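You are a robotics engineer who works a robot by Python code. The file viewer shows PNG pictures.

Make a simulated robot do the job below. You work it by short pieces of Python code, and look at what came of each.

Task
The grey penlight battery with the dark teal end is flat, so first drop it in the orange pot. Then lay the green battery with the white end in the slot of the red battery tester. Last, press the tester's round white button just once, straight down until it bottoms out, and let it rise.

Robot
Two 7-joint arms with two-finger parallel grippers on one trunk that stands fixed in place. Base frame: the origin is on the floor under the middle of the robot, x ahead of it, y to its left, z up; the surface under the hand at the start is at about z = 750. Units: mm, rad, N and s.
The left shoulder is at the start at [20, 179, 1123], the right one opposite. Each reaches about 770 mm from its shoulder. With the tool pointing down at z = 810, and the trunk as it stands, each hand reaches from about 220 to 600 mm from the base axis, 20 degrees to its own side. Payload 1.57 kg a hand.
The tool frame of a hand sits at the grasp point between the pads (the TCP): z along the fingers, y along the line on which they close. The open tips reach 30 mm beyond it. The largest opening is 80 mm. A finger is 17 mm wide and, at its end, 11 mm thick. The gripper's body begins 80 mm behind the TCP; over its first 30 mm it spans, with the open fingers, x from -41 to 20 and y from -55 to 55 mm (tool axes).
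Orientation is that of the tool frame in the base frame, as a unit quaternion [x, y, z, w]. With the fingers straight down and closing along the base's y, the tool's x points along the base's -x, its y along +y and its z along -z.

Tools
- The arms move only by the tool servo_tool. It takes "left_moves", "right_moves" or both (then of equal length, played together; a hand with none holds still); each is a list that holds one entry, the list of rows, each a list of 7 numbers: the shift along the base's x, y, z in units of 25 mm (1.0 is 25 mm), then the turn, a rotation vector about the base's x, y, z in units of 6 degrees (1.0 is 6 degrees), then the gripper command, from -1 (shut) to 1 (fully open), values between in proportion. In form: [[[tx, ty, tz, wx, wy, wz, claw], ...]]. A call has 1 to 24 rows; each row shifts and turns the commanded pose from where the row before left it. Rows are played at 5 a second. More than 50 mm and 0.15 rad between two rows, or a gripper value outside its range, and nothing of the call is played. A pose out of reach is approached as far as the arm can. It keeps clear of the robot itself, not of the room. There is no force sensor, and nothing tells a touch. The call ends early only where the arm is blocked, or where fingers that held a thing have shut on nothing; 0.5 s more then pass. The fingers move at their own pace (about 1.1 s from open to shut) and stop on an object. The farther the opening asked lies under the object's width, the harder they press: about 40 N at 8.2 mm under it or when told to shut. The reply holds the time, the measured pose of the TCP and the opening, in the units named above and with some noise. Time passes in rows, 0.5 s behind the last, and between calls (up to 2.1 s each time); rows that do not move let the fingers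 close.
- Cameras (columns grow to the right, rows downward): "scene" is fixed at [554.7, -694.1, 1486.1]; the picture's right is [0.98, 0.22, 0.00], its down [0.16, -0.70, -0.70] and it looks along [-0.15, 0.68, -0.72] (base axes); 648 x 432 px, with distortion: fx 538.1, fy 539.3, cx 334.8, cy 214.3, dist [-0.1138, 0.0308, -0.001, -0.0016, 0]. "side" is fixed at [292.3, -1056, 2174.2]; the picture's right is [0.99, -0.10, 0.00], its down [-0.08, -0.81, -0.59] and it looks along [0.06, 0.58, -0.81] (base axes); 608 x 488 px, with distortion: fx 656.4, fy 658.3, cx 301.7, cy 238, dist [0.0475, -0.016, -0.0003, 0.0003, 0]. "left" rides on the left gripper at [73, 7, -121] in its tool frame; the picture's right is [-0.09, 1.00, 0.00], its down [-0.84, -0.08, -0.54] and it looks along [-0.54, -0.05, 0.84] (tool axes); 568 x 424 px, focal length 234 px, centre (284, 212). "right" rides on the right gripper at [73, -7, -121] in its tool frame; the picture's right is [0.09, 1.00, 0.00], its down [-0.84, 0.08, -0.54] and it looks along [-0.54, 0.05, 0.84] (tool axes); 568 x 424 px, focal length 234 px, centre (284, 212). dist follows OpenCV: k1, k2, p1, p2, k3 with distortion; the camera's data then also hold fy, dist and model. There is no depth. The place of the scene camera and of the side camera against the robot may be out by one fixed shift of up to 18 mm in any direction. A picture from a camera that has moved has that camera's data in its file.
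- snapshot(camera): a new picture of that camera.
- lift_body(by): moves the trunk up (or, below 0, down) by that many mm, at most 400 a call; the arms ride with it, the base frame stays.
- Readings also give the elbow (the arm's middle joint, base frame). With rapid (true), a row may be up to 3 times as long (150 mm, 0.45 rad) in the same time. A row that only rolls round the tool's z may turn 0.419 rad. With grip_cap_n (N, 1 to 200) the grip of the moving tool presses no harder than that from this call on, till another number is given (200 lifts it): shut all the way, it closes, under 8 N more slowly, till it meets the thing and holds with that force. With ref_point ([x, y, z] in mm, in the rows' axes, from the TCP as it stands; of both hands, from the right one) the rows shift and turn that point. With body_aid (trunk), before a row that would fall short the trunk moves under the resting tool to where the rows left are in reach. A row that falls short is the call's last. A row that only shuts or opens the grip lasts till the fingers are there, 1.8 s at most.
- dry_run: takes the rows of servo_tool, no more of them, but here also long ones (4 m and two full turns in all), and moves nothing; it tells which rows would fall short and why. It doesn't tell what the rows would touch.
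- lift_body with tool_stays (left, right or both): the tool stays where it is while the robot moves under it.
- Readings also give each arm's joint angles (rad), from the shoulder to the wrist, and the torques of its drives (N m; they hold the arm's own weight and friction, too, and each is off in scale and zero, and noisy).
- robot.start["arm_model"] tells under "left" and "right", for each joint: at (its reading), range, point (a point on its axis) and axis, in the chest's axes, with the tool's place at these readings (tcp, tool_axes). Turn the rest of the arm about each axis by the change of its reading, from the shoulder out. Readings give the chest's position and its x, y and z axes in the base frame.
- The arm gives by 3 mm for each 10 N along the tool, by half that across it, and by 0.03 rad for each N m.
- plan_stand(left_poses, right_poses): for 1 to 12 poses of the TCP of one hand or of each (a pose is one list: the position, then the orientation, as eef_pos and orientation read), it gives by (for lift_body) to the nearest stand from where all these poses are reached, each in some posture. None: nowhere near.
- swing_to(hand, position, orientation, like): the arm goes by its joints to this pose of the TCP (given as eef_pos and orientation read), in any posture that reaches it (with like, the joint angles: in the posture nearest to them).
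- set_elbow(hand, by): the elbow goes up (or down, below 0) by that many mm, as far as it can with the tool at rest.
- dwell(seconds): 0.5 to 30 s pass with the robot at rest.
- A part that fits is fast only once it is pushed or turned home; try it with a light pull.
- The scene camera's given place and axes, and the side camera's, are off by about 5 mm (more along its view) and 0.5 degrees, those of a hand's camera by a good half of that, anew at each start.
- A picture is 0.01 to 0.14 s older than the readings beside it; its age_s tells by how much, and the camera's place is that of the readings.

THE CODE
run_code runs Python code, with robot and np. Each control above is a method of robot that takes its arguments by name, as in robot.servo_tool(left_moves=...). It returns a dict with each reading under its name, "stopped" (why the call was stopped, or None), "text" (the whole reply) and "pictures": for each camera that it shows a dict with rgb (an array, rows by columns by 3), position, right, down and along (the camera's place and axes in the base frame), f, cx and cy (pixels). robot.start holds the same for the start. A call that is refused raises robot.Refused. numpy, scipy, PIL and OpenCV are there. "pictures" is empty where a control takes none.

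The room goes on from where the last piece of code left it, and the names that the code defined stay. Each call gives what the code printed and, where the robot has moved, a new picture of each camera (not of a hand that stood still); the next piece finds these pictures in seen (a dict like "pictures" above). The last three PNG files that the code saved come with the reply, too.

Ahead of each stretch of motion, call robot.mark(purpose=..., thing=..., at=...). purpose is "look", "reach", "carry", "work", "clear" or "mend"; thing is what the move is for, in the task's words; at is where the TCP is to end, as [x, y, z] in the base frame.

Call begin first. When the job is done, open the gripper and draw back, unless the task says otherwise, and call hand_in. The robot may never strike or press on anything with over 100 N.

Request:
begin()

```text
The code runs in /workdir/runs/start0.
clock: 0.0
left_eef_pos: [461.8, 8.6, 1102.5]
left_orientation: [0.0, 1.0, 0.0, 0.001]
left_gripper_width: 80.3
left_joint angles: [1.854, 0.161, -1.335, 1.073, -1.447, 1.946, -2.171]
left_joint torques: [13.61, -0.66, 5.38, -1.27, -0.06, 0.19, -0.23]
left_elbow: [301.5, 195.9, 1211.3]
right_eef_pos: [412.8, -314.2, 1131.2]
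right_orientation: [0.0, 1.0, 0.0, 0.0]
right_gripper_width: 80.0
right_joint angles: [2.108, 0.948, -1.62, 1.375, -1.325, 2.011, -2.667]
right_joint torques: [10.04, -3.49, 4.93, -1.06, -0.01, -0.07, 0.03]
right_elbow: [183.2, -396.9, 1219.0]
trunk travel left (down, up): [-176.0, 394.0]
chest position: [-0.5, -1.0, 1123.4]
chest axes: [[1.0, -0.0002, 0.0], [0.0002, 1.0, 0.0], [0.0, 0.0, 1.0]]
at 0 s; pictures: scene, right, left, side
```

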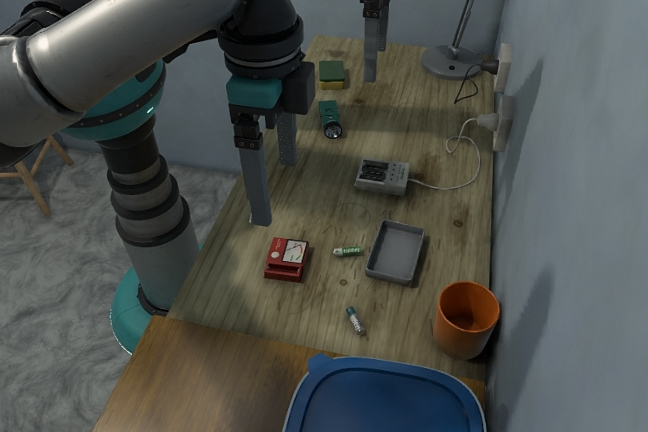

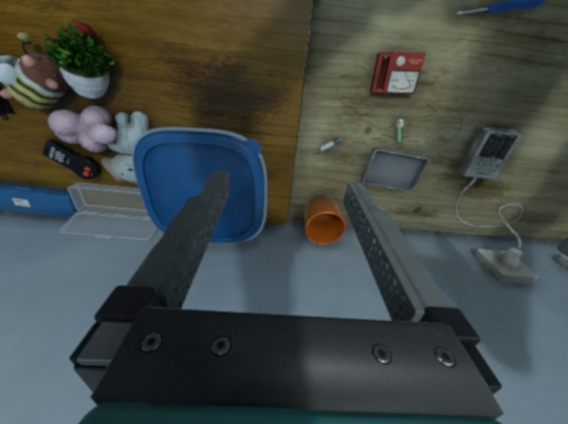

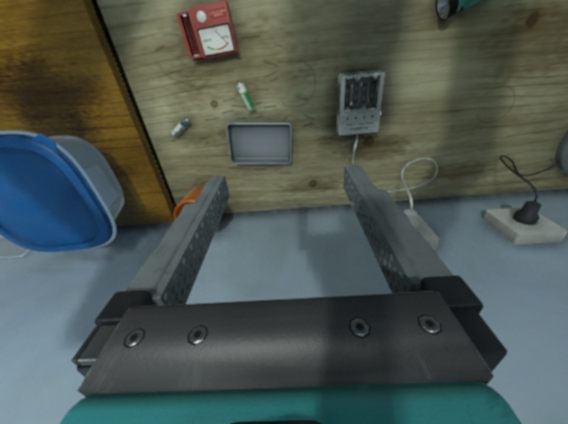

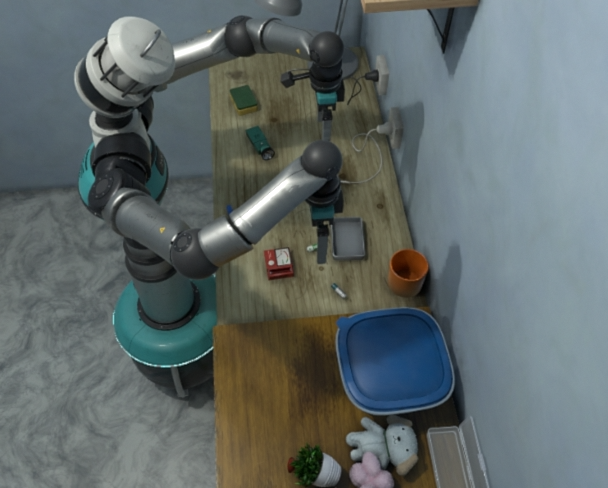

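```python
import cv2, json
from PIL import Image
print({k:(v if k not in('pictures',) else None) for k,v in robot.start.items()})
P=robot.start['pictures']
for k,v in P.items():
    print(k,{a:b for a,b in v.items() if a!='rgb'})
def crop(p,x0,y0,x1,y1,s,name):
    im=Image.fromarray(np.asarray(p['rgb']).astype(np.uint8)[y0:y1,x0:x1]).resize(((x1-x0)*s,(y1-y0)*s),Image.BICUBIC)
    im.save(name)
crop(P['scene'],250,210,510,370,5,'a.png')
crop(P['left'],150,0,310,160,6,'b.png')
crop(P['right'],290,30,450,250,5,'c.png')
```

```text
{'stopped': None, 'text': 'clock: 0.0\nleft_eef_pos: [461.8, 8.6, 1102.5]\nleft_orientation: [0.0, 1.0, 0.0, 0.001]\nleft_gripper_width: 80.3\nleft_joint angles: [1.854, 0.161, -1.335, 1.073, -1.447, 1.946, -2.171]\nleft_joint torques: [13.61, -0.66, 5.38, -1.27, -0.06, 0.19, -0.23]\nleft_elbow: [301.5, 195.9, 1211.3]\nright_eef_pos: [412.8, -314.2, 1131.2]\nright_orientation: [0.0, 1.0, 0.0, 0.0]\nright_gripper_width: 80.0\nright_joint angles: [2.108, 0.948, -1.62, 1.375, -1.325, 2.011, -2.667]\nright_joint torques: [10.04, -3.49, 4.93, -1.06, -0.01, -0.07, 0.03]\nright_elbow: [183.2, -396.9, 1219.0]\ntrunk travel left (down, up): [-176.0, 394.0]\nchest position: [-0.5, -1.0, 1123.4]\nchest axes: [[1.0, -0.0002, 0.0], [0.0002, 1.0, 0.0], [0.0, 0.0, 1.0]]', 'clock': 0.0, 'left_eef_pos': [461.8, 8.6, 1102.5], 'left_orientation': [0.0, 1.0, 0.0, 0.001], 'left_gripper_width': 80.3, 'left_joint angles': [1.854, 0.161, -1.335, 1.073, -1.447, 1.946, -2.171], 'left_joint torques': [13.61, -0.66, 5.38, -1.27, -0.06, 0.19, -0.23], 'left_elbow': [301.5, 195.9, 1211.3], 'right_eef_pos': [412.8, -314.2, 1131.2], 'right_orientation': [0.0, 1.0, 0.0, 0.0], 'right_gripper_width': 80.0, 'right_joint angles': [2.108, 0.948, -1.62, 1.375, -1.325, 2.011, -2.667],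 'right_joint torques': [10.04, -3.49, 4.93, -1.06, -0.01, -0.07, 0.03], 'right_elbow': [183.2, -396.9, 1219.0], 'trunk travel left (down, up)': [-176.0, 394.0], 'chest position': [-0.5, -1.0, 1123.4], 'chest axes': [[1.0, -0.0002, 0.0], [0.0002, 1.0, 0.0], [0.0, 0.0, 1.0]], 'pictures': None, 'arm_model': {'left': {'at': [1.85302, 0.16022, -1.33535, 1.07373, -1.4474, 1.94622, -2.17119], 'range': [[-1.15192, 2.96706], [-0.40143, 2.56563], [-2.56563, 2.56563], [0.03491, 2.51327], [-2.86234, 2.86234], [-2.00713, 2.00713], [-3.00197, 3.00197]], 'point': [[20.0, 113.2, 0.0], [20.0, 179.2, 0.0], [102.8, 193.2, 24.0], [298.5, 198.5, 87.6], [366.2, 149.4, 122.3], [462.3, 9.1, 189.2], [462.3, 9.1, 134.2]], 'axis': [[0.0, -1.0, 0.0], [-0.2784, 0.0, 0.9605], [-0.9482, -0.1595, -0.2749], [0.3065, -0.2304, -0.9236], [-0.526, 0.7677, -0.366], [0.825, 0.5651, -0.0004], [0.0007, -0.0003, 1.0]], 'slides': [False, False, False, False, False, False, False], 'tcp': [462.2, 9.1, -20.8], 'tool_axes': [[-1.0, -0.0002, 0.0007], [-0.0002, 1.0, 0.0003], [-0.0007, 0.0003, -1.0]]}, 'right': {'at': [2.10853, 0.94736, -1.61897, 1.37445, -1.32488, 2.00992, -2.66651], 'range': [[-1.15192, 2.96706], [-0.40143, 2.56563], [-2.56563, 2.56563], [0.03491, 2.51327], [-2.86234, 2.86234], [-2.00713, 2.00713], [-3.00197, 3.00197]], 'point': [[20.0, -113.2, 0.0], [20.0, -179.2, 0.0], [63.8, -250.1, 26.1], [186.4, -399.1, 97.7], [265.6, -389.3, 140.5], [412.8, -313.7, 218.2], [412.8, -313.7, 163.2]], 'axis': [[0.0, -1.0, 0.0], [0.5122, 0.0, -0.8589], [0.5014, -0.8119, 0.299], [-0.478, 0.0281, 0.8779], [0.8051, 0.4136, 0.4251], [-0.457, 0.8895, 0.0], [0.0, 0.0, -1.0]], 'slides': [False, False, False, False, False, False, False], 'tcp': [412.8, -313.7, 8.2], 'tool_axes': [[-1.0, 0.0006, 0.0], [0.0006, 1.0, 0.0], [0.0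, 0.0, -1.0]]}}}
scene {'position': array([ 554.7, -694.1, 1486.1]), 'right': array([0.9762, 0.2167, 0.    ]), 'down': array([ 0.1557, -0.7014, -0.6955]), 'along': array([-0.1507,  0.679 , -0.7185]), 'f': 538.1, 'cx': 334.8, 'cy': 214.3, 'fy': 539.3, 'dist': array([-0.1138,  0.0308, -0.001 , -0.0016,  0.    ]), 'model': 'radial', 'age_s': 0.098}
right {'position': array([ 339.5, -321.1, 1253.4]), 'right': array([-0.0913,  0.9958, -0.001 ]), 'down': array([0.8367, 0.0772, 0.5423]), 'along': array([ 0.5401,  0.0487, -0.8402]), 'f': 234.2, 'cx': 284.0, 'cy': 212.0, 'age_s': 0.022}
left {'position': array([ 388.6,   15.3, 1222.9]), 'right': array([9.090e-02, 9.959e-01, 9.000e-04]), 'down': array([ 0.8374, -0.0769,  0.5412]), 'along': array([ 0.539 , -0.0484, -0.8409]), 'f': 234.2, 'cx': 284.0, 'cy': 212.0, 'age_s': 0.051}
side {'position': array([  292.3, -1056. ,  2174.2]), 'right': array([ 0.9948, -0.1018,  0.    ]), 'down': array([-0.0825, -0.8062, -0.5858]), 'along': array([ 0.0597,  0.5828, -0.8104]), 'f': 656.4, 'cx': 301.7, 'cy': 238.0, 'fy': 658.3, 'dist': array([ 0.0475, -0.016 , -0.0003,  0.0003,  0.    ]), 'model': 'radial', 'age_s': 0.098}
at 0 s; pictures: a.png, b.png, c.png
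```

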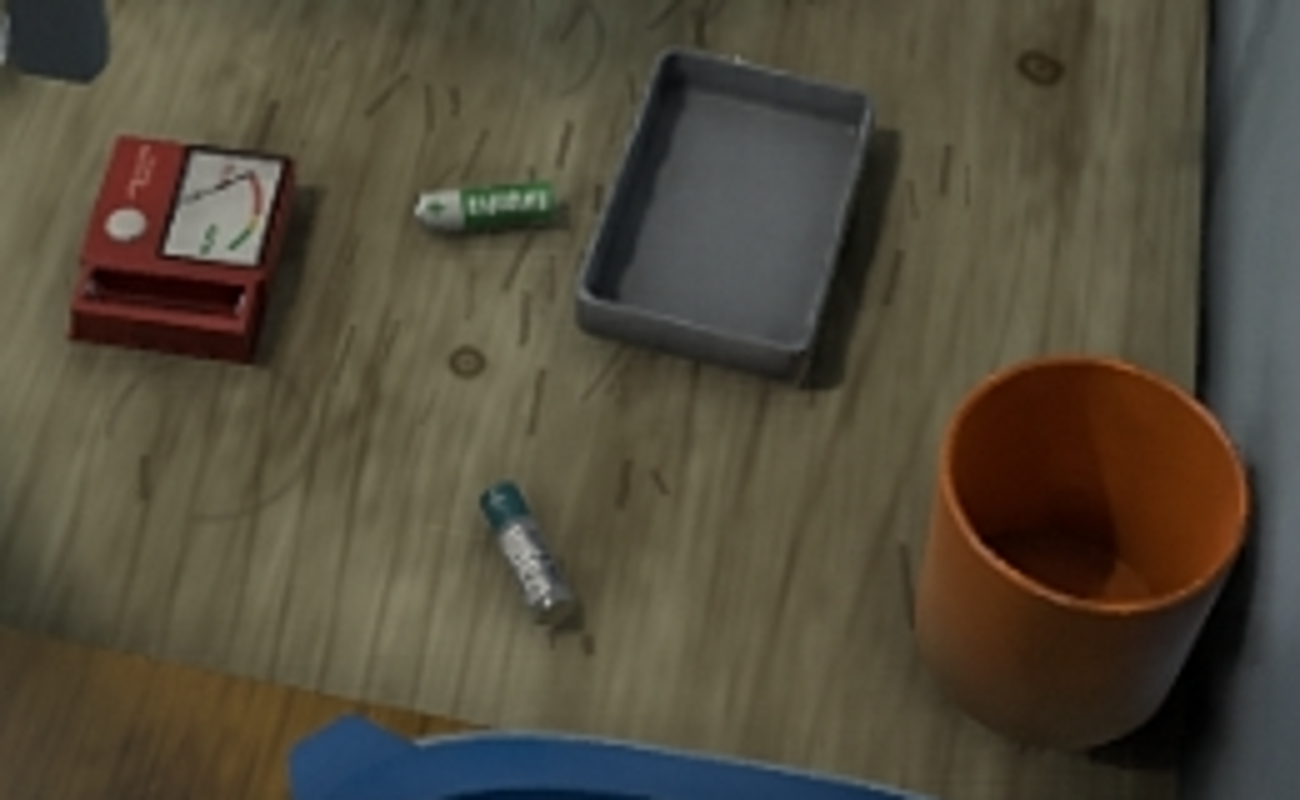

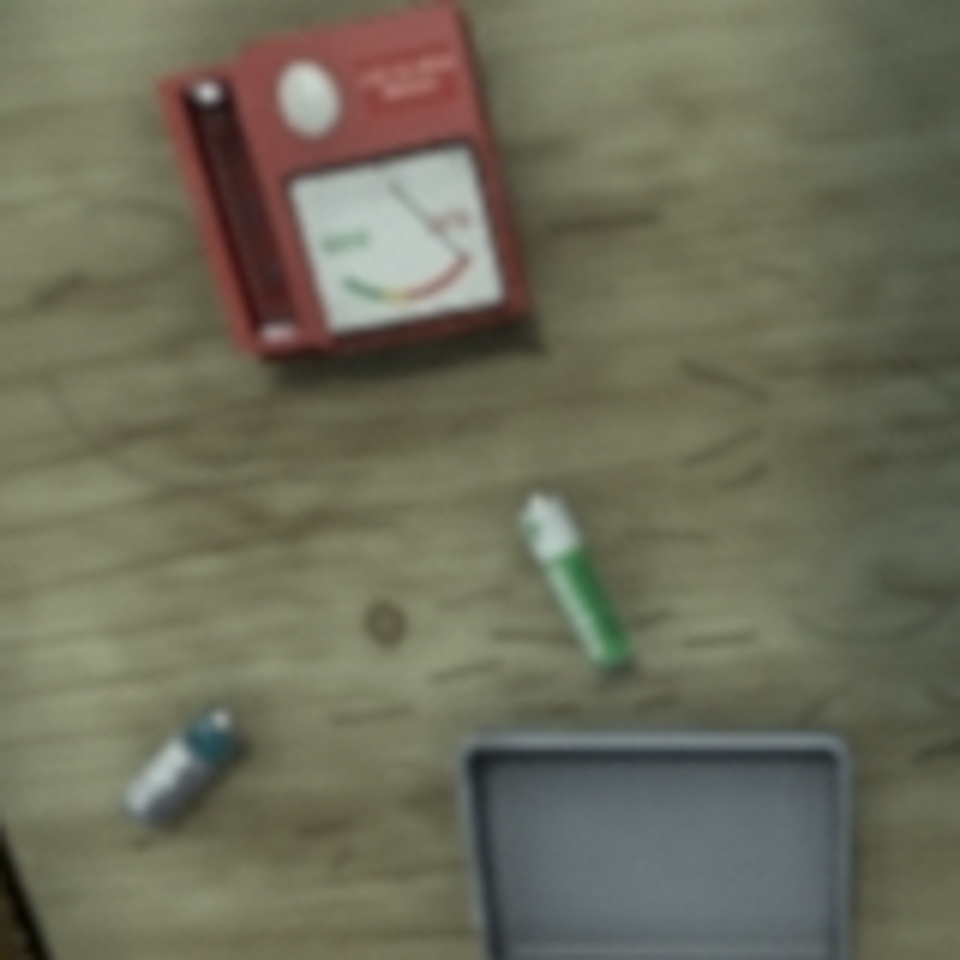

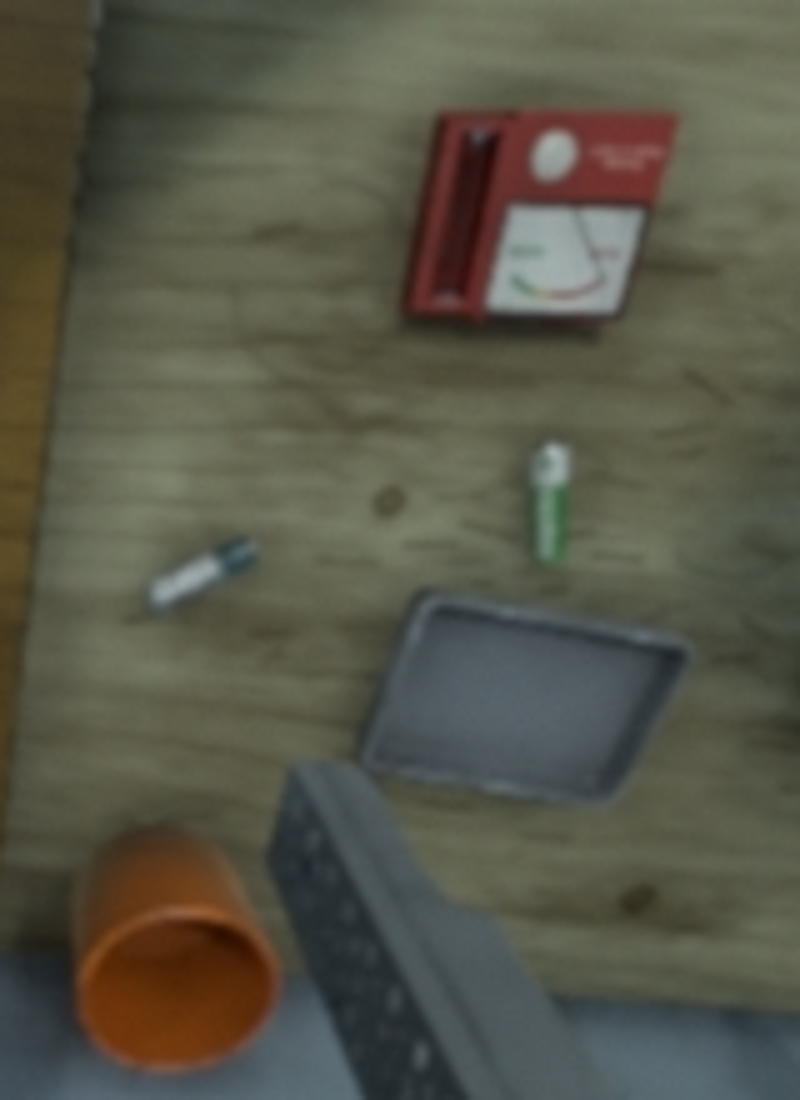

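```python
from scipy.spatial.transform import Rotation as Rot
def Kd(p):
    K=np.array([[p['f'],0,p['cx']],[0,p.get('fy',p['f']),p['cy']],[0,0,1.]])
    return K,np.array(p.get('dist',np.zeros(5)),float)
def Rm(p):
    M=np.array([p['right'],p['down'],p['along']],float)
    u,s,vt=np.linalg.svd(M); return u@vt
def ray(p,uv):
    K,d=Kd(p)
    x=cv2.undistortPoints(np.array([[uv]],float),K,d)[0,0]
    r=Rm(p).T@np.array([x[0],x[1],1]); return np.array(p['position'],float),r/np.linalg.norm(r)
def onz(p,uv,z):
    o,r=ray(p,uv); return o+r*(z-o[2])/r[2]
def proj(p,X):
    K,d=Kd(p); X=np.atleast_2d(np.array(X,float))
    Xc=(X-np.array(p['position']))@Rm(p).T
    return cv2.projectPoints(Xc,np.zeros(3),np.zeros(3),K,d)[0][:,0,:]
def tri(obs):
    A=np.zeros((3,3));b=np.zeros(3);rs=[ray(p,uv) for p,uv in obs]
    for o,r in rs:
        M=np.eye(3)-np.outer(r,r);A+=M;b+=M@o
    X=np.linalg.solve(A,b)
    return X,[round(float(np.linalg.norm(np.cross(X-o,r))),1) for o,r in rs]
def c2(x0,y0,s): return lambda u,v:(x0+(u+.5)/s-.5,y0+(v+.5)/s-.5)
S=c2(250,210,5);L=c2(150,0,6);R=c2(290,30,5)
pts={'knot':((466,361),(385,622),(389,501)),
'button':((124,224),(308,98),(554,155)),
'green+':((416,209),(538,497),(553,443)),
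'green-':((555,201),(615,665),(549,562)),
'grey+':((497,487),(222,716),(254,546)),
'grey-':((560,617),(137,815),(150,600)),
'test_xn_yp':((119,137),(456,2),(679,114)),
'disp_xp_yn':((262,265),(328,335),(487,313)),
'disp_xn_yn':((163,257),(290,180),(508,207)),
'disp_xn_yp':((190,150),(470,147),(645,208)),
'disp_xp_yp':((283,160),(504,301),(618,314)),
'test_xn_yn':((72,308),(158,80),(442,114)),
}
np.set_printoptions(precision=1,suppress=True)
for k,(s,l,r) in pts.items():
    a=(P['scene'],S(*s));b=(P['left'],L(*l));c=(P['right'],R(*r))
    print(k,'LR',*tri([b,c]),'all',*tri([a,b,c]), 'scene@z', onz(*a,tri([b,c])[0][2]))
crop(P['side'],250,200,450,330,6,'a.png')
```

```text
knot LR [ 447.1 -127.5  723.5] [2.3, 2.3] all [ 446.2 -128.3  721.6] [2.8, 1.3, 3.7] scene@z [ 444.3 -131.7  723.5]
button LR [ 318.3 -109.7  744.1] [1.5, 1.5] all [ 316.7 -110.4  741.9] [3.0, 0.5, 3.2] scene@z [ 315.  -113.9  744.1]
green+ LR [415.8 -69.2 733.4] [2.2, 2.2] all [415.  -69.9 729.9] [3.1, 1.2, 3.9] scene@z [413.6 -75.4 733.4]
green- LR [464.7 -53.5 733.9] [1.8, 1.8] all [464.2 -54.1 729.7] [3.5, 0.7, 3.8] scene@z [462.6 -61.1 733.9]
grey+ LR [ 468.9 -185.   734.4] [2.4, 2.4] all [ 468.3 -185.9  732.5] [2.2, 1.6, 3.5] scene@z [ 466.9 -188.8  734.4]
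grey- LR [ 498.1 -225.7  731. ] [2.2, 2.2] all [ 498.  -227.1  727.4] [2.6, 1.4, 3.7] scene@z [ 496.6 -231.6  731. ]
test_xn_yp LR [302.1 -67.3 739.8] [1.3, 1.3] all [300.8 -67.7 737.9] [2.4, 0.5, 2.6] scene@z [299.5 -70.7 739.8]
disp_xp_yn LR [ 370.1 -118.1  746.6] [2.0, 2.0] all [ 369.4 -118.8  743.5] [2.2, 1.4, 3.3] scene@z [ 368.8 -123.2  746.6]
disp_xn_yn LR [ 335.  -120.   742.1] [2.2, 2.2] all [ 333.8 -120.7  740. ] [2.6, 1.3, 3.5] scene@z [ 332.3 -123.9  742.1]
disp_xn_yp LR [331.6 -69.6 743.1] [1.2, 1.2] all [330.1 -70.2 741. ] [3.2, 0.4, 3.0] scene@z [328.1 -73.9 743.1]
disp_xp_yp LR [366.3 -67.1 745.8] [1.6, 1.6] all [365.  -67.8 742.4] [3.4, 0.5, 3.6] scene@z [363.4 -73.4 745.8]
test_xn_yn LR [ 309.4 -151.1  734.3] [1.5, 1.5] all [ 308.7 -150.9  737.9] [2.4, 1.2, 2.8] scene@z [ 305.1 -147.3  734.3]
at 0 s; pictures: a.png
```

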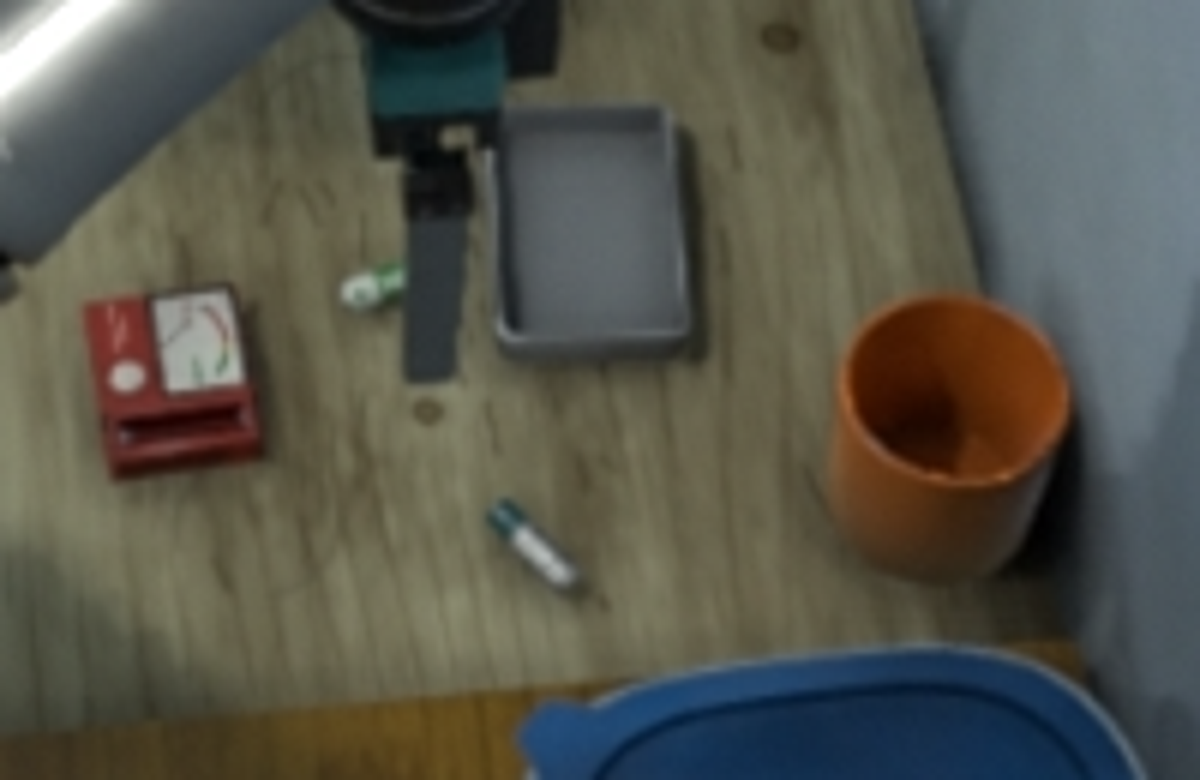

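```python
from scipy.optimize import least_squares
D=c2(250,200,6)
rim={'scene':[S(*u) for u in [(941,470),(965,400),(1020,364),(1080,356),(1160,380),(1220,430),(1247,495),(1225,565),(1170,603),(1110,611),(1030,588),(970,535)]],
'side':[D(*u) for u in [(842,380),(865,325),(935,294),(1010,312),(1060,365),(1068,410),(1035,465),(970,485),(900,465),(855,420)]],
'right':[R(*u) for u in [(80,990),(105,935),(175,910),(245,930),(276,985),(245,1045),(165,1070),(100,1045)]]}
def res(q,keys):
    return np.concatenate([[np.linalg.norm(onz(P[k],u,q[2])[:2]-q[:2])-q[3] for u in rim[k]] for k in keys])
for keys in (['scene','right'],['side','right'],['scene','side','right']):
    s=least_squares(res,[620,-200,830,45],args=(keys,));print(keys,s.x,np.abs(s.fun).max())
print('side knot',onz(P['side'],D(428,411),723), 'button',onz(P['side'],D(127,376),743))
print('wall foot',onz(P['scene'],(491,260),723),onz(P['scene'],(486,380),723))
def Q(yaw,tilt=0,tiltaz=0):
    # yaw about base z (deg), then lean tool (fingers toward azimuth tiltaz) by tilt deg
    a=np.radians(tiltaz)
    return Rot.from_rotvec(np.radians(tilt)*np.array([np.sin(a),-np.cos(a),0]))*Rot.from_euler('z',yaw,degrees=True)*Rot.from_quat([0,1,0,0])
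for name,pos,q in [('grey',[483,-206,750],Q(-54)),('pot',[615,-205,850],Q(-20,20)),('green',[440,-61,750],Q(18)),('slot',[340,-137,760],Q(4)),('btn',[317,-110,765],Q(4))]:
    print(name,robot.plan_stand(right_poses=[list(map(float,pos))+list(map(float,q.as_quat()))])['text'])
crop(P['scene'],255,228,320,290,14,'a.png')
crop(P['right'],100,150,480,380,3,'b.png')
```

```text
['scene', 'right'] [ 653.8 -200.7  816.2   46. ] 5.948846130521751
['side', 'right'] [ 641.8 -201.6  838.4   44.9] 3.0169948645224522
['scene', 'side', 'right'] [ 650.5 -198.6  820.4   46.1] 11.00651981436669
side knot [ 439.7 -114.8  723. ] button [309.  -96.3 743. ]
wall foot [701.3 -24.9 723. ] [ 700.3 -269.8  723. ]
grey by: -100.0
pot by: -100.0
green by: 0.0
slot by: 0.0
btn by: 0.0
at 0 s; pictures: scene, side, a.png, b.png
```

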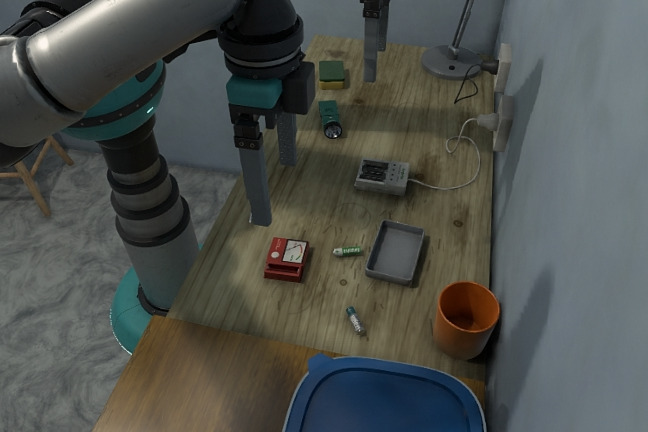

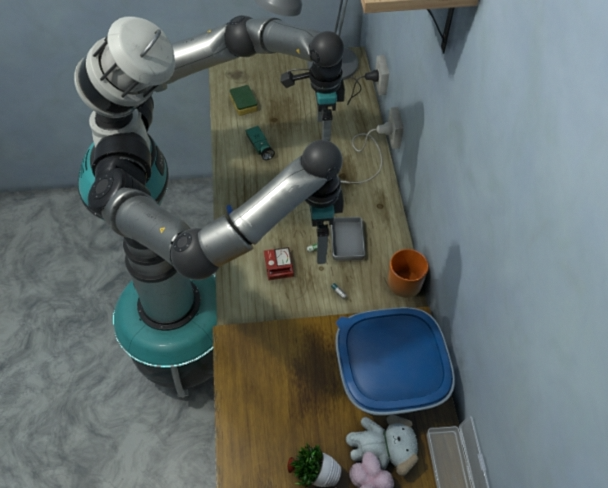

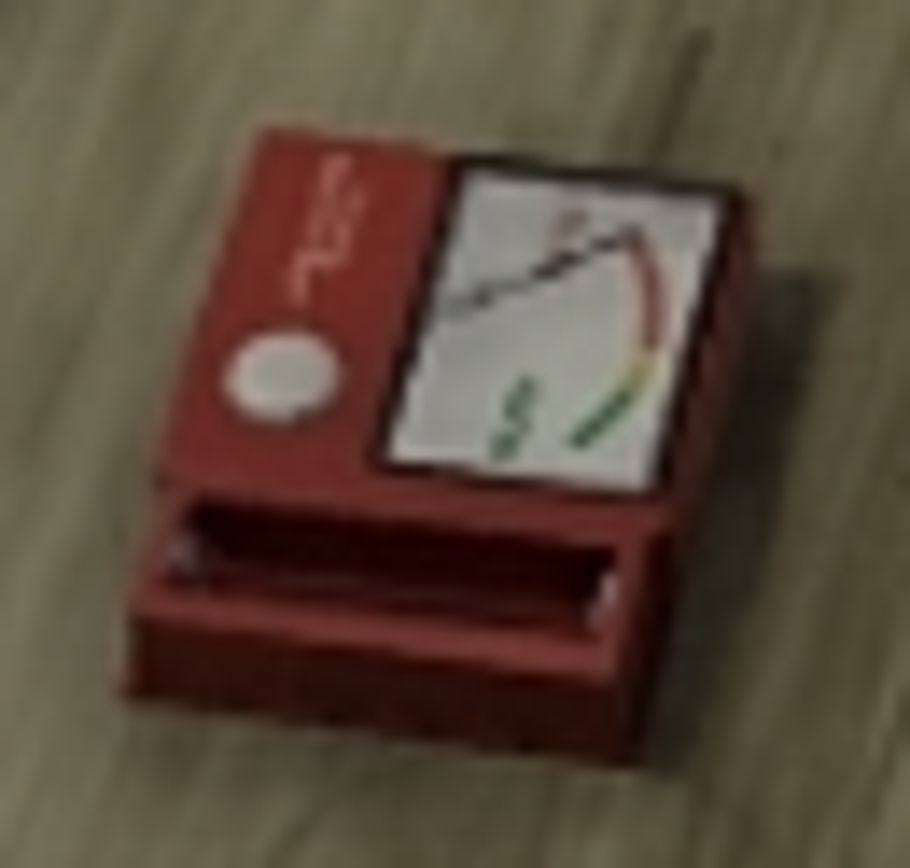

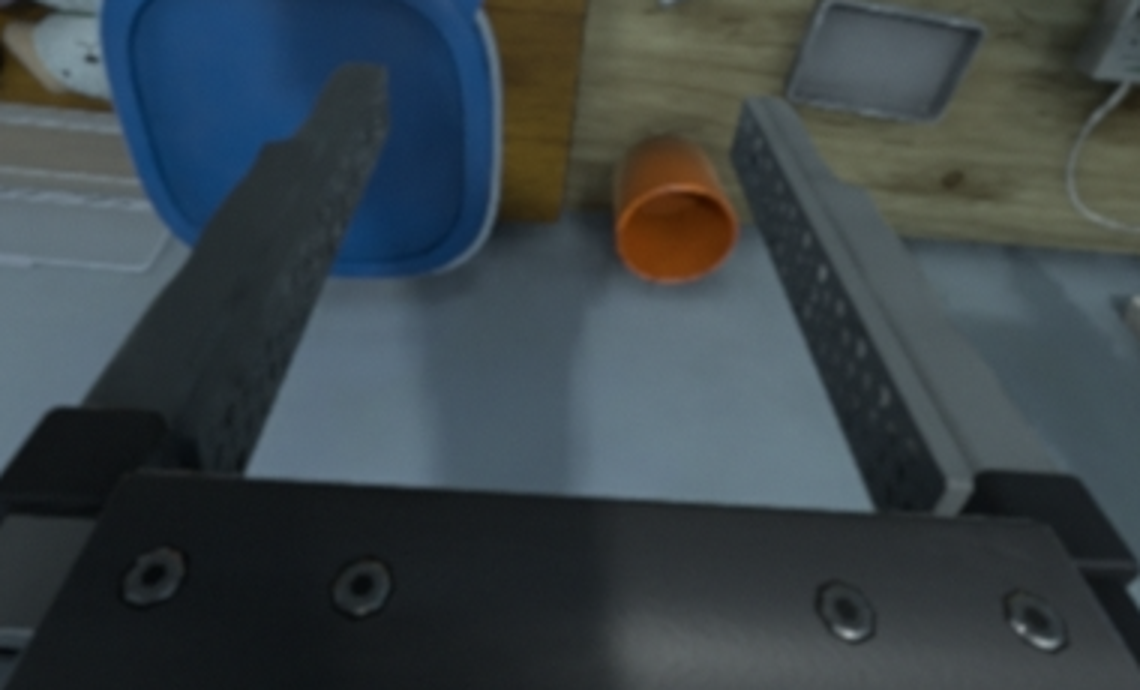

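```python
cur={'p':np.array(robot.start['right_eef_pos']),'R':Rot.from_quat(robot.start['right_orientation']),'g':80.}
def gcmd(w): return float(np.clip(w/40-1,-1,1))
def mkrows(poses):
    p,Rr=cur['p'],cur['R'];rows=[]
    for pp,RR,g in poses:
        pp=np.array(pp,float)
        rows.append([*map(float,(pp-p)/25),*map(float,np.degrees((RR*Rr.inv()).as_rotvec())/6),gcmd(g)]);p,Rr=pp,RR
    return rows
route=[([483,-206,850],Q(-54),40),([483,-206,756],Q(-54),40),([500,-206,890],Q(-54),40),([630,-200,880],Q(-30,28),40),([638,-200,830],Q(-30,28),40),([620,-200,890],Q(-30,28),40),([440,-61,840],Q(18),40),([440,-61,756],Q(18),40),([440,-61,820],Q(18),40),([340,-137,820],Q(4),40),([340,-137,765],Q(4),40),([317,-110,775],Q(4),40)]
print(robot.dry_run(right_moves=[mkrows(route)])['text'])
print('box tab',tri([(P['scene'],(320,355)),(P['right'],(256,141)),(P['left'],(44,136))]))
# fingertip model check
def tool2base(X,rd,h='right'):
    return np.array(rd[h+'_eef_pos'])+Rot.from_quat(rd[h+'_orientation']).apply(X)
for sy in(-1,1):
    print(proj(P['right'],tool2base([[8.5,sy*40,30],[8.5,sy*51,30],[-8.5,sy*40,30]],robot.start)))
crop(P['right'],190,155,250,215,14,'a.png');crop(P['right'],330,165,390,225,14,'b.png')
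```

```text
right hand would fall short: row 7 (row 7: the arm would meet the other arm; short by 23.0 mm and 0.087 rad; another posture of the arm reaches the last pose; with body_aid the robot looks for a place from which the rows are in reach)
box tab (array([ 455.5, -356.7,  860.3]), [4.6, 1.2, 4.8])
[[227.8 167.2]
 [211.6 165.8]
 [228.7 189.1]]
[[342.  177. ]
 [357.3 178.3]
 [336.9 197.9]]
at 0 s; pictures: scene, side, a.png, b.png
```

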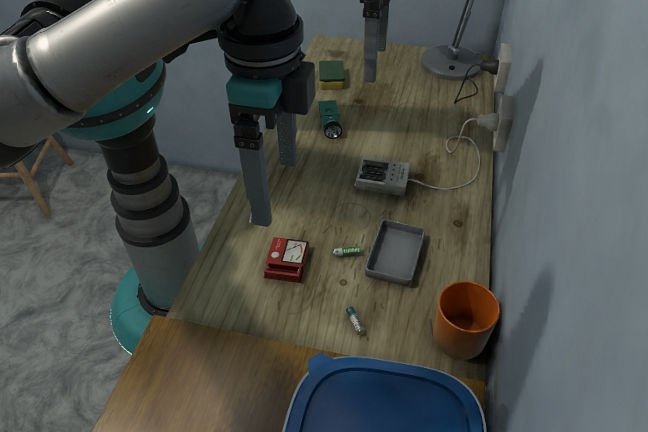

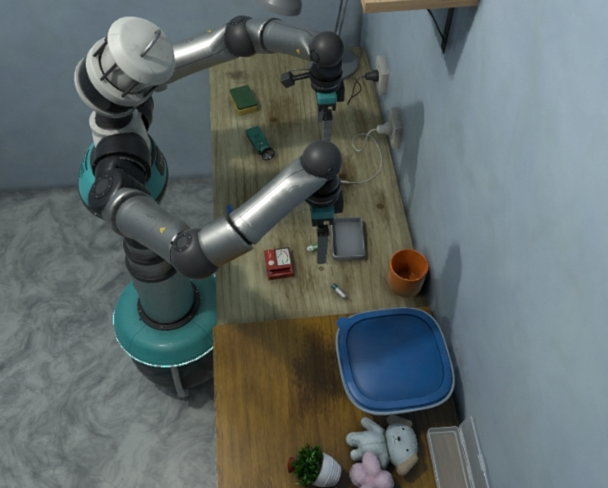

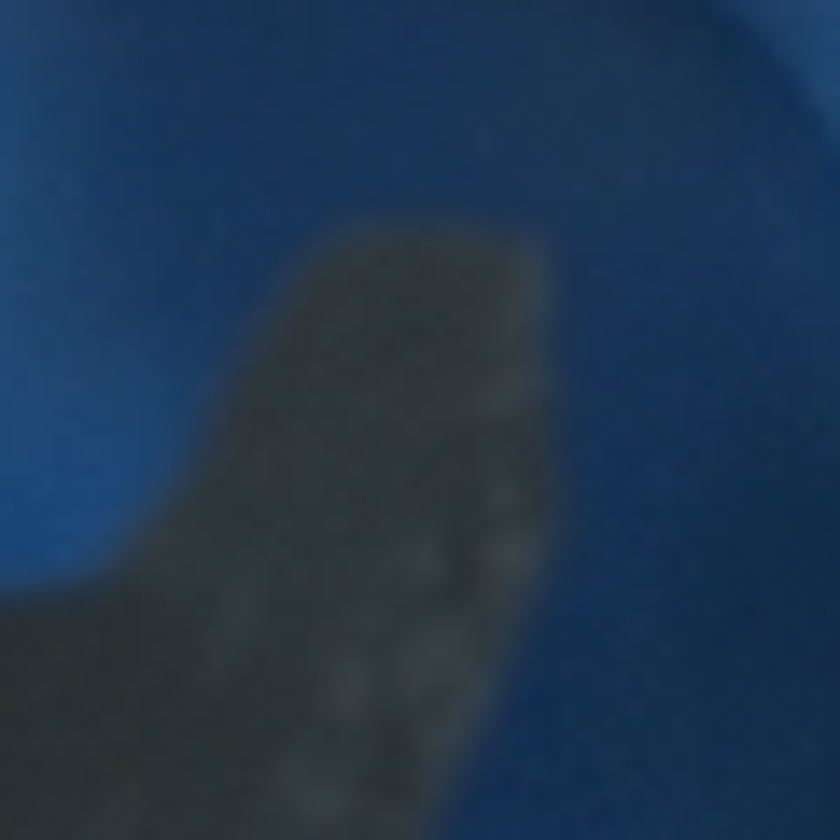

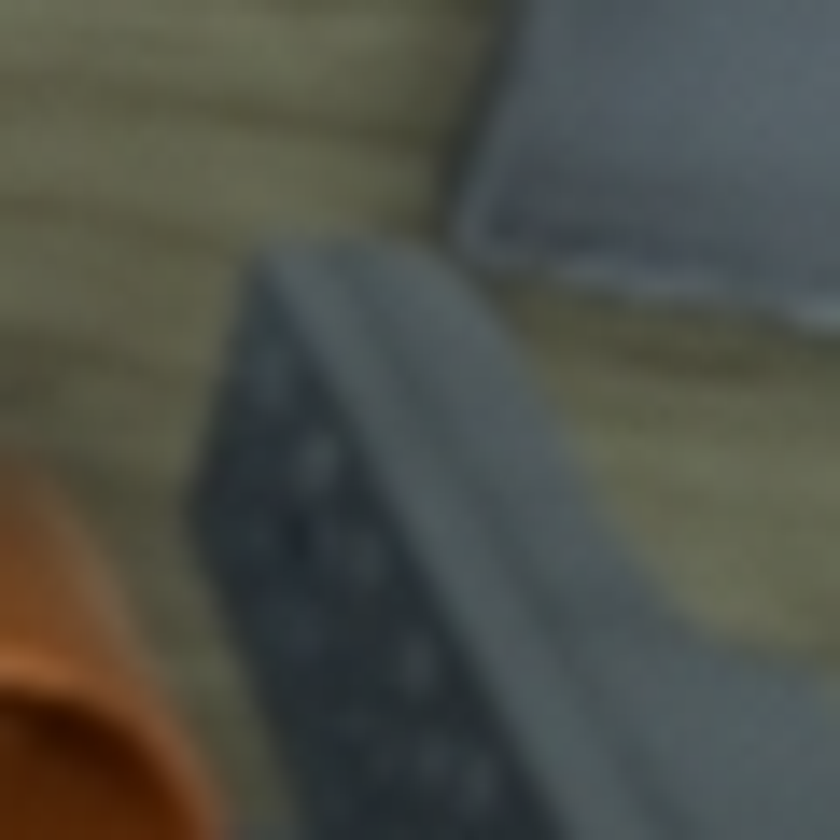

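```python
from scipy.spatial.transform import Slerp
from scipy.interpolate import PchipInterpolator
H={h:{'p':np.array(robot.start[h+'_eef_pos']),'R':Rot.from_quat(robot.start[h+'_orientation']),'g':80.} for h in('left','right')}
def rows_of(h,poses):
    p,Rr=H[h]['p'],H[h]['R'];rows=[]
    for pp,RR,g in poses:
        pp=np.array(pp,float)
        rows.append([*map(float,(pp-p)/25),*map(float,np.degrees((RR*Rr.inv()).as_rotvec())/6),gcmd(g)]);p,Rr=pp,RR
    return rows
def path(h,wps,step=35,rstep=0.11,n=None):
    ps=np.array([H[h]['p']]+[w[0] for w in wps],float);Rs=Rot.concatenate([H[h]['R']]+[w[1] for w in wps]);gs=[H[h]['g']]+[w[2] for w in wps]
    d=[max(np.linalg.norm(ps[i+1]-ps[i])/step,(Rs[i+1]*Rs[i].inv()).magnitude()/rstep,1e-3) for i in range(len(wps))]
    t=np.r_[0,np.cumsum(d)]
    n=n or max(2,int(np.ceil(t[-1]*1.3)))
    u=np.arange(1,n+1)/n; s=np.clip((0.5*u+0.5*(3*u**2-2*u**3))*t[-1],0,t[-1])
    f=PchipInterpolator(t,ps);sl=Slerp(t,Rs)
    return [(f(x),sl(x),float(np.interp(x,t,gs))) for x in s]
last={}
def play(h,poses,**kw):
    global last
    r=robot.servo_tool(**{h+'_moves':[rows_of(h,poses)]},**kw)
    H[h].update(p=np.array(poses[-1][0],float),R=poses[-1][1],g=poses[-1][2]);last=r
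    print(len(poses),'rows; stopped',r['stopped'],'pos',r[h+'_eef_pos'],'aim',H[h]['p'],'q',r[h+'_orientation'],'w',r[h+'_gripper_width'],'tq',r[h+'_joint torques'])
    return r
def go(h,wps,step=35,n=None,**kw): return play(h,path(h,wps,step,n=n),**kw)
def snap(c,n=6):
    rs=[robot.snapshot(camera=c) for _ in range(n)]
    ps=[r['pictures'][c] for r in rs];p=dict(ps[0])
    for k in('rgb','position','right','down','along'): p[k]=np.mean([np.array(q[k],float) for q in ps],0)
    p['rd']=[{k:v for k,v in r.items() if k!='pictures'} for r in rs]
    return p
V={}
for c in('left','right','scene','side'): V[c+'0']=snap(c)
print(V['right0']['rd'][0],V['right0']['rd'][-1]['text'],V['right0']['position'])
robot.mark(purpose='reach',thing='grey penlight battery with the dark teal end',at=[483,-206,753])
r=go('right',[([483,-206,815],Q(-54),42)])
V['right1']=snap('right');V['scene1']=snap('scene');V['left1']=snap('left');V['side1']=snap('side')
crop(V['right1'],184,40,384,240,5,'a.png')
```

```text
{'stopped': None, 'text': 'taken', 'taken': ''} taken [ 339.5 -321.1 1253.4]
13 rows; stopped None pos [482.4, -205.0, 814.9] aim [ 483. -206.  815.] q [0.455, 0.89, -0.001, -0.001] w 42.1 tq [13.62, 0.42, 5.37, -0.59, -0.01, -0.1, 0.06]
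at 3 s; pictures: scene, right, side, a.png
```

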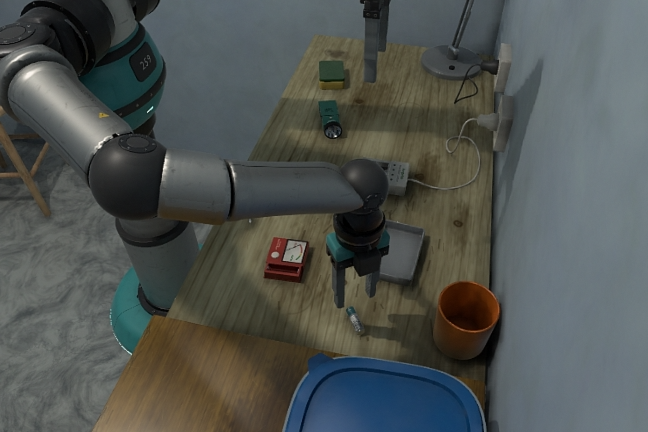

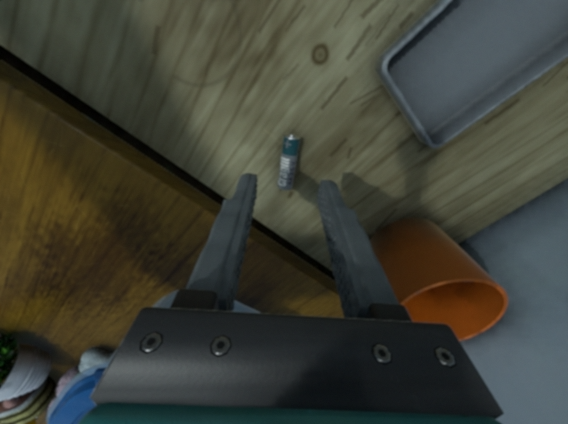

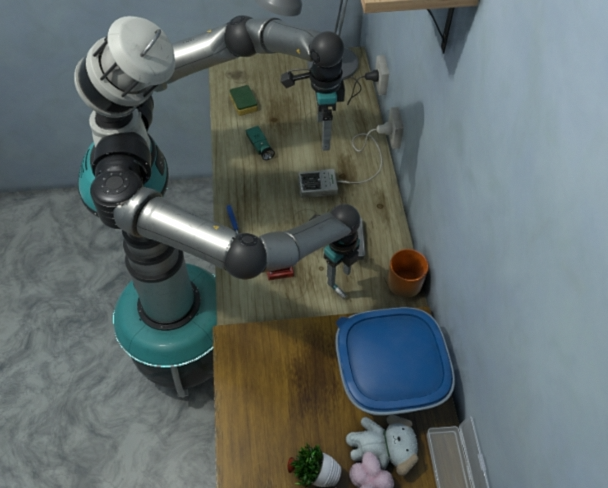

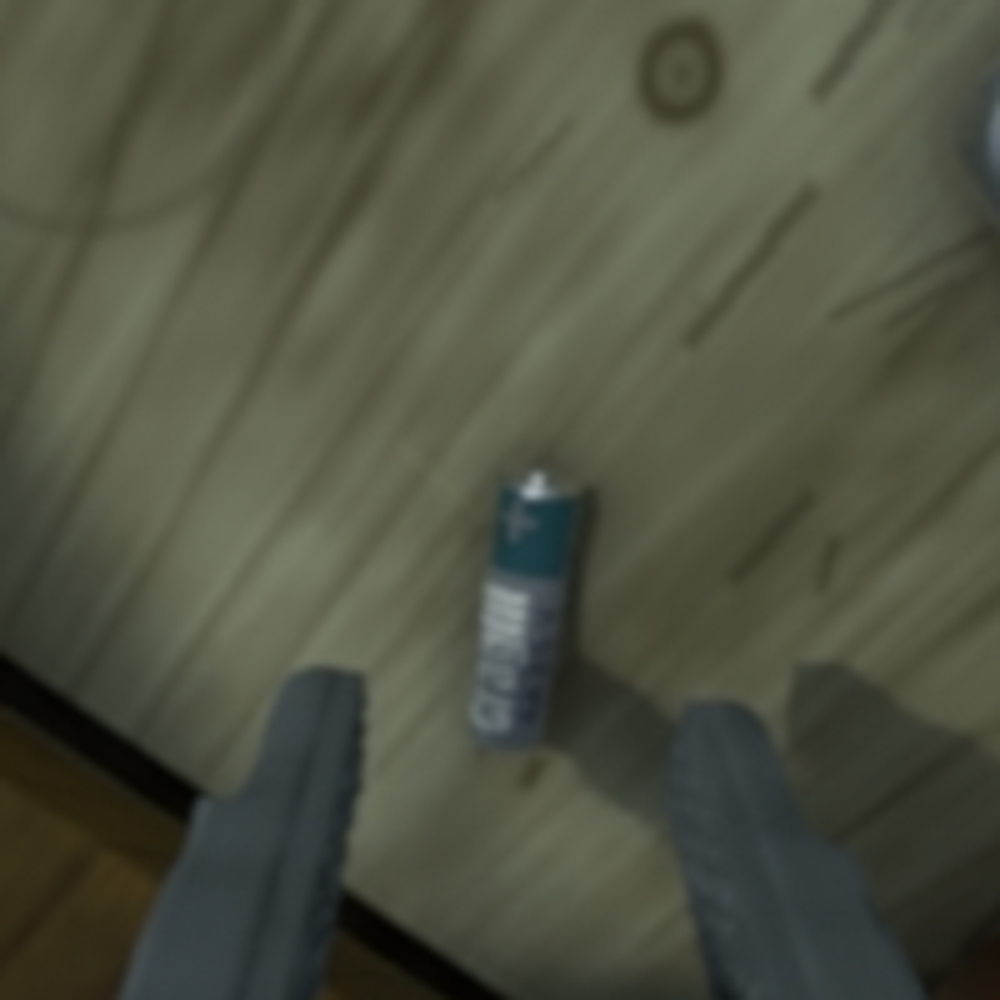

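```python
def ortho(p,z,x0=250,x1=700,y0=-290,y1=200,res=1.0):
    xs=np.arange(x0,x1,res);ys=np.arange(y1,y0,-res)
    X,Y=np.meshgrid(xs,ys);W=np.stack([X,Y,np.full_like(X,z)],-1).reshape(-1,3)
    Xc=(W-p['position'])@Rm(p).T
    K,d=Kd(p);x=Xc[:,0]/Xc[:,2];y=Xc[:,1]/Xc[:,2];r2=x*x+y*y;k=1+d[0]*r2+d[1]*r2*r2
    u=K[0,0]*(x*k+2*d[2]*x*y+d[3]*(r2+2*x*x))+K[0,2];v=K[1,1]*(y*k+d[2]*(r2+2*y*y)+2*d[3]*x*y)+K[1,2]
    u[Xc[:,2]<=0]=-10
    return cv2.remap(np.asarray(p['rgb'],np.float32),u.reshape(X.shape).astype(np.float32),v.reshape(X.shape).astype(np.float32),cv2.INTER_CUBIC)
ims=[ortho(V[k],723) for k in('right0','right1','left0','scene0')]
Image.fromarray(np.clip(np.vstack([np.hstack(ims[:2]),np.hstack(ims[2:])])*1.4,0,255).astype(np.uint8)).save('a.png')
R1=c2(184,40,5)
print(tri([(V['right0'],R(389,501)),(V['right1'],R1(681,72))]))
print(tri([(V['left0'],L(385,622)),(V['right1'],R1(681,72))]))
for z in(725,730,735):
    a=onz(V['right1'],R1(538,472),z);b=onz(V['right1'],R1(507,742),z);print(a,b,np.linalg.norm(a-b),(a+b)/2,np.degrees(np.arctan2(*(b-a)[[1,0]])))
crop(V['scene1'],315,260,395,345,12,'b.png')
crop(V['scene0'],235,130,315,235,10,'c.png')
```

```text
(array([ 450.4, -128.2,  723.7]), [1.1, 1.1])
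(array([ 448.6, -128.5,  717.9]), [3.2, 3.2])
[ 474.2 -186.   725. ] [ 504.9 -229.3  725. ] 53.078808432004955 [ 489.5 -207.7  725. ] -54.68251157636588
[ 473.2 -185.1  730. ] [ 503.2 -227.4  730. ] 51.81382253038431 [ 488.2 -206.3  730. ] -54.68251157636581
[ 472.3 -184.3  735. ] [ 501.5 -225.5  735. ] 50.548836628763574 [ 486.9 -204.9  735. ] -54.682511576365826
at 3 s; pictures: a.png, b.png, c.png
```

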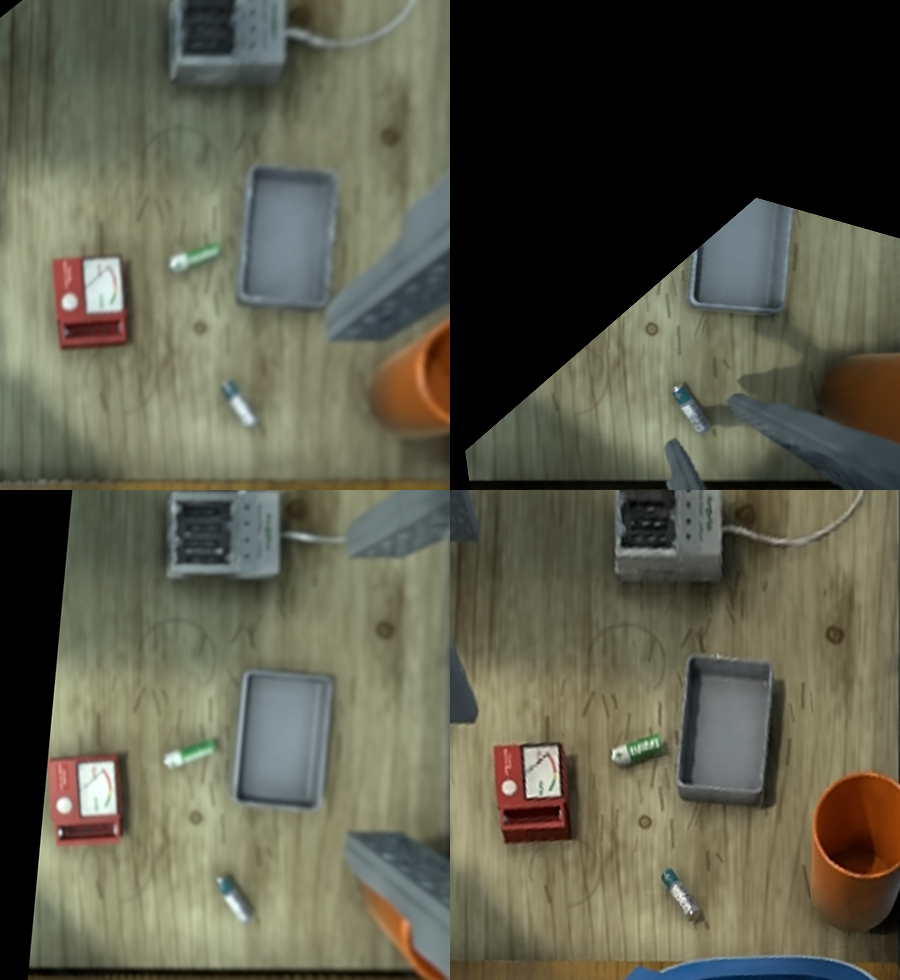

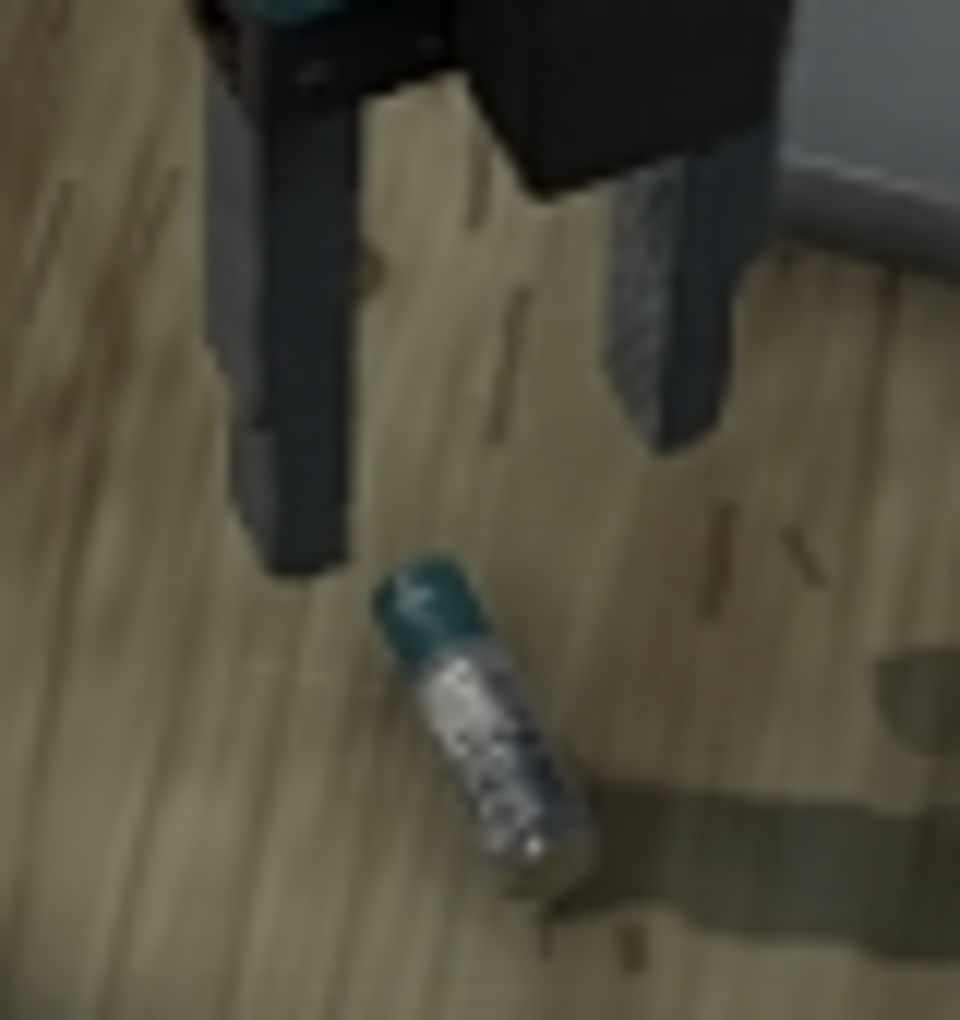

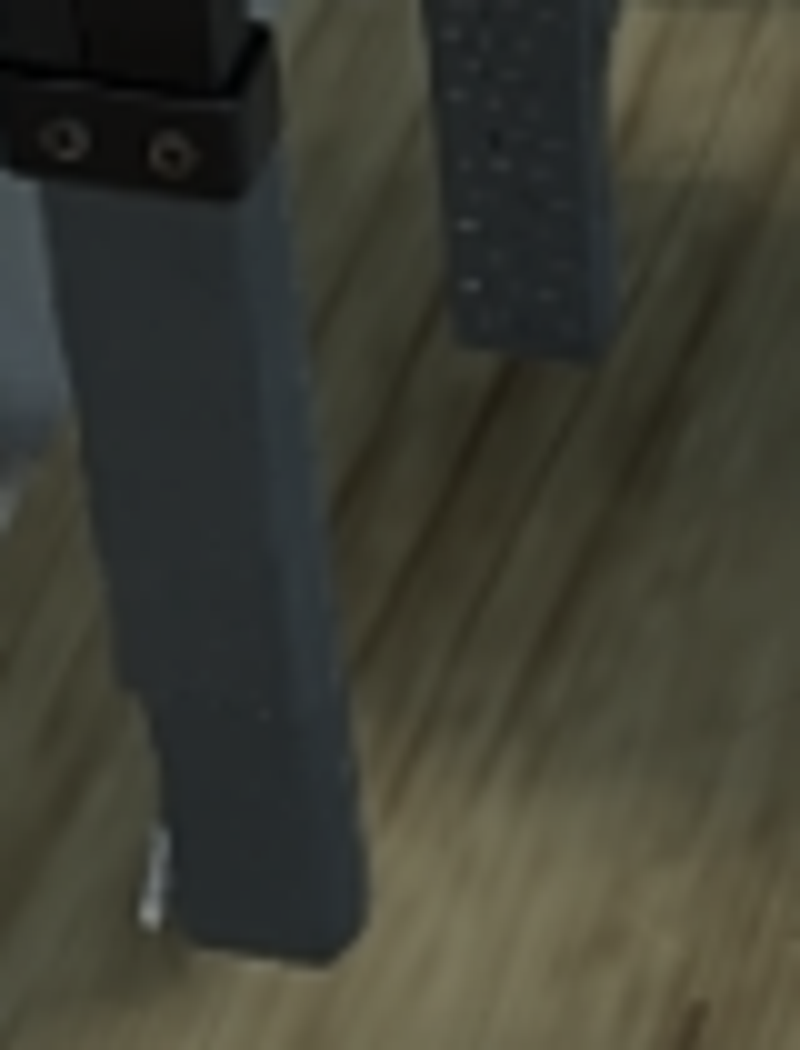

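```python
crop(V['left0'],190,155,250,215,14,'a.png');crop(V['left0'],325,150,385,210,14,'b.png');crop(V['scene0'],350,20,410,90,14,'c.png')
```

```text
at 3 s; pictures: a.png, b.png, c.png
```

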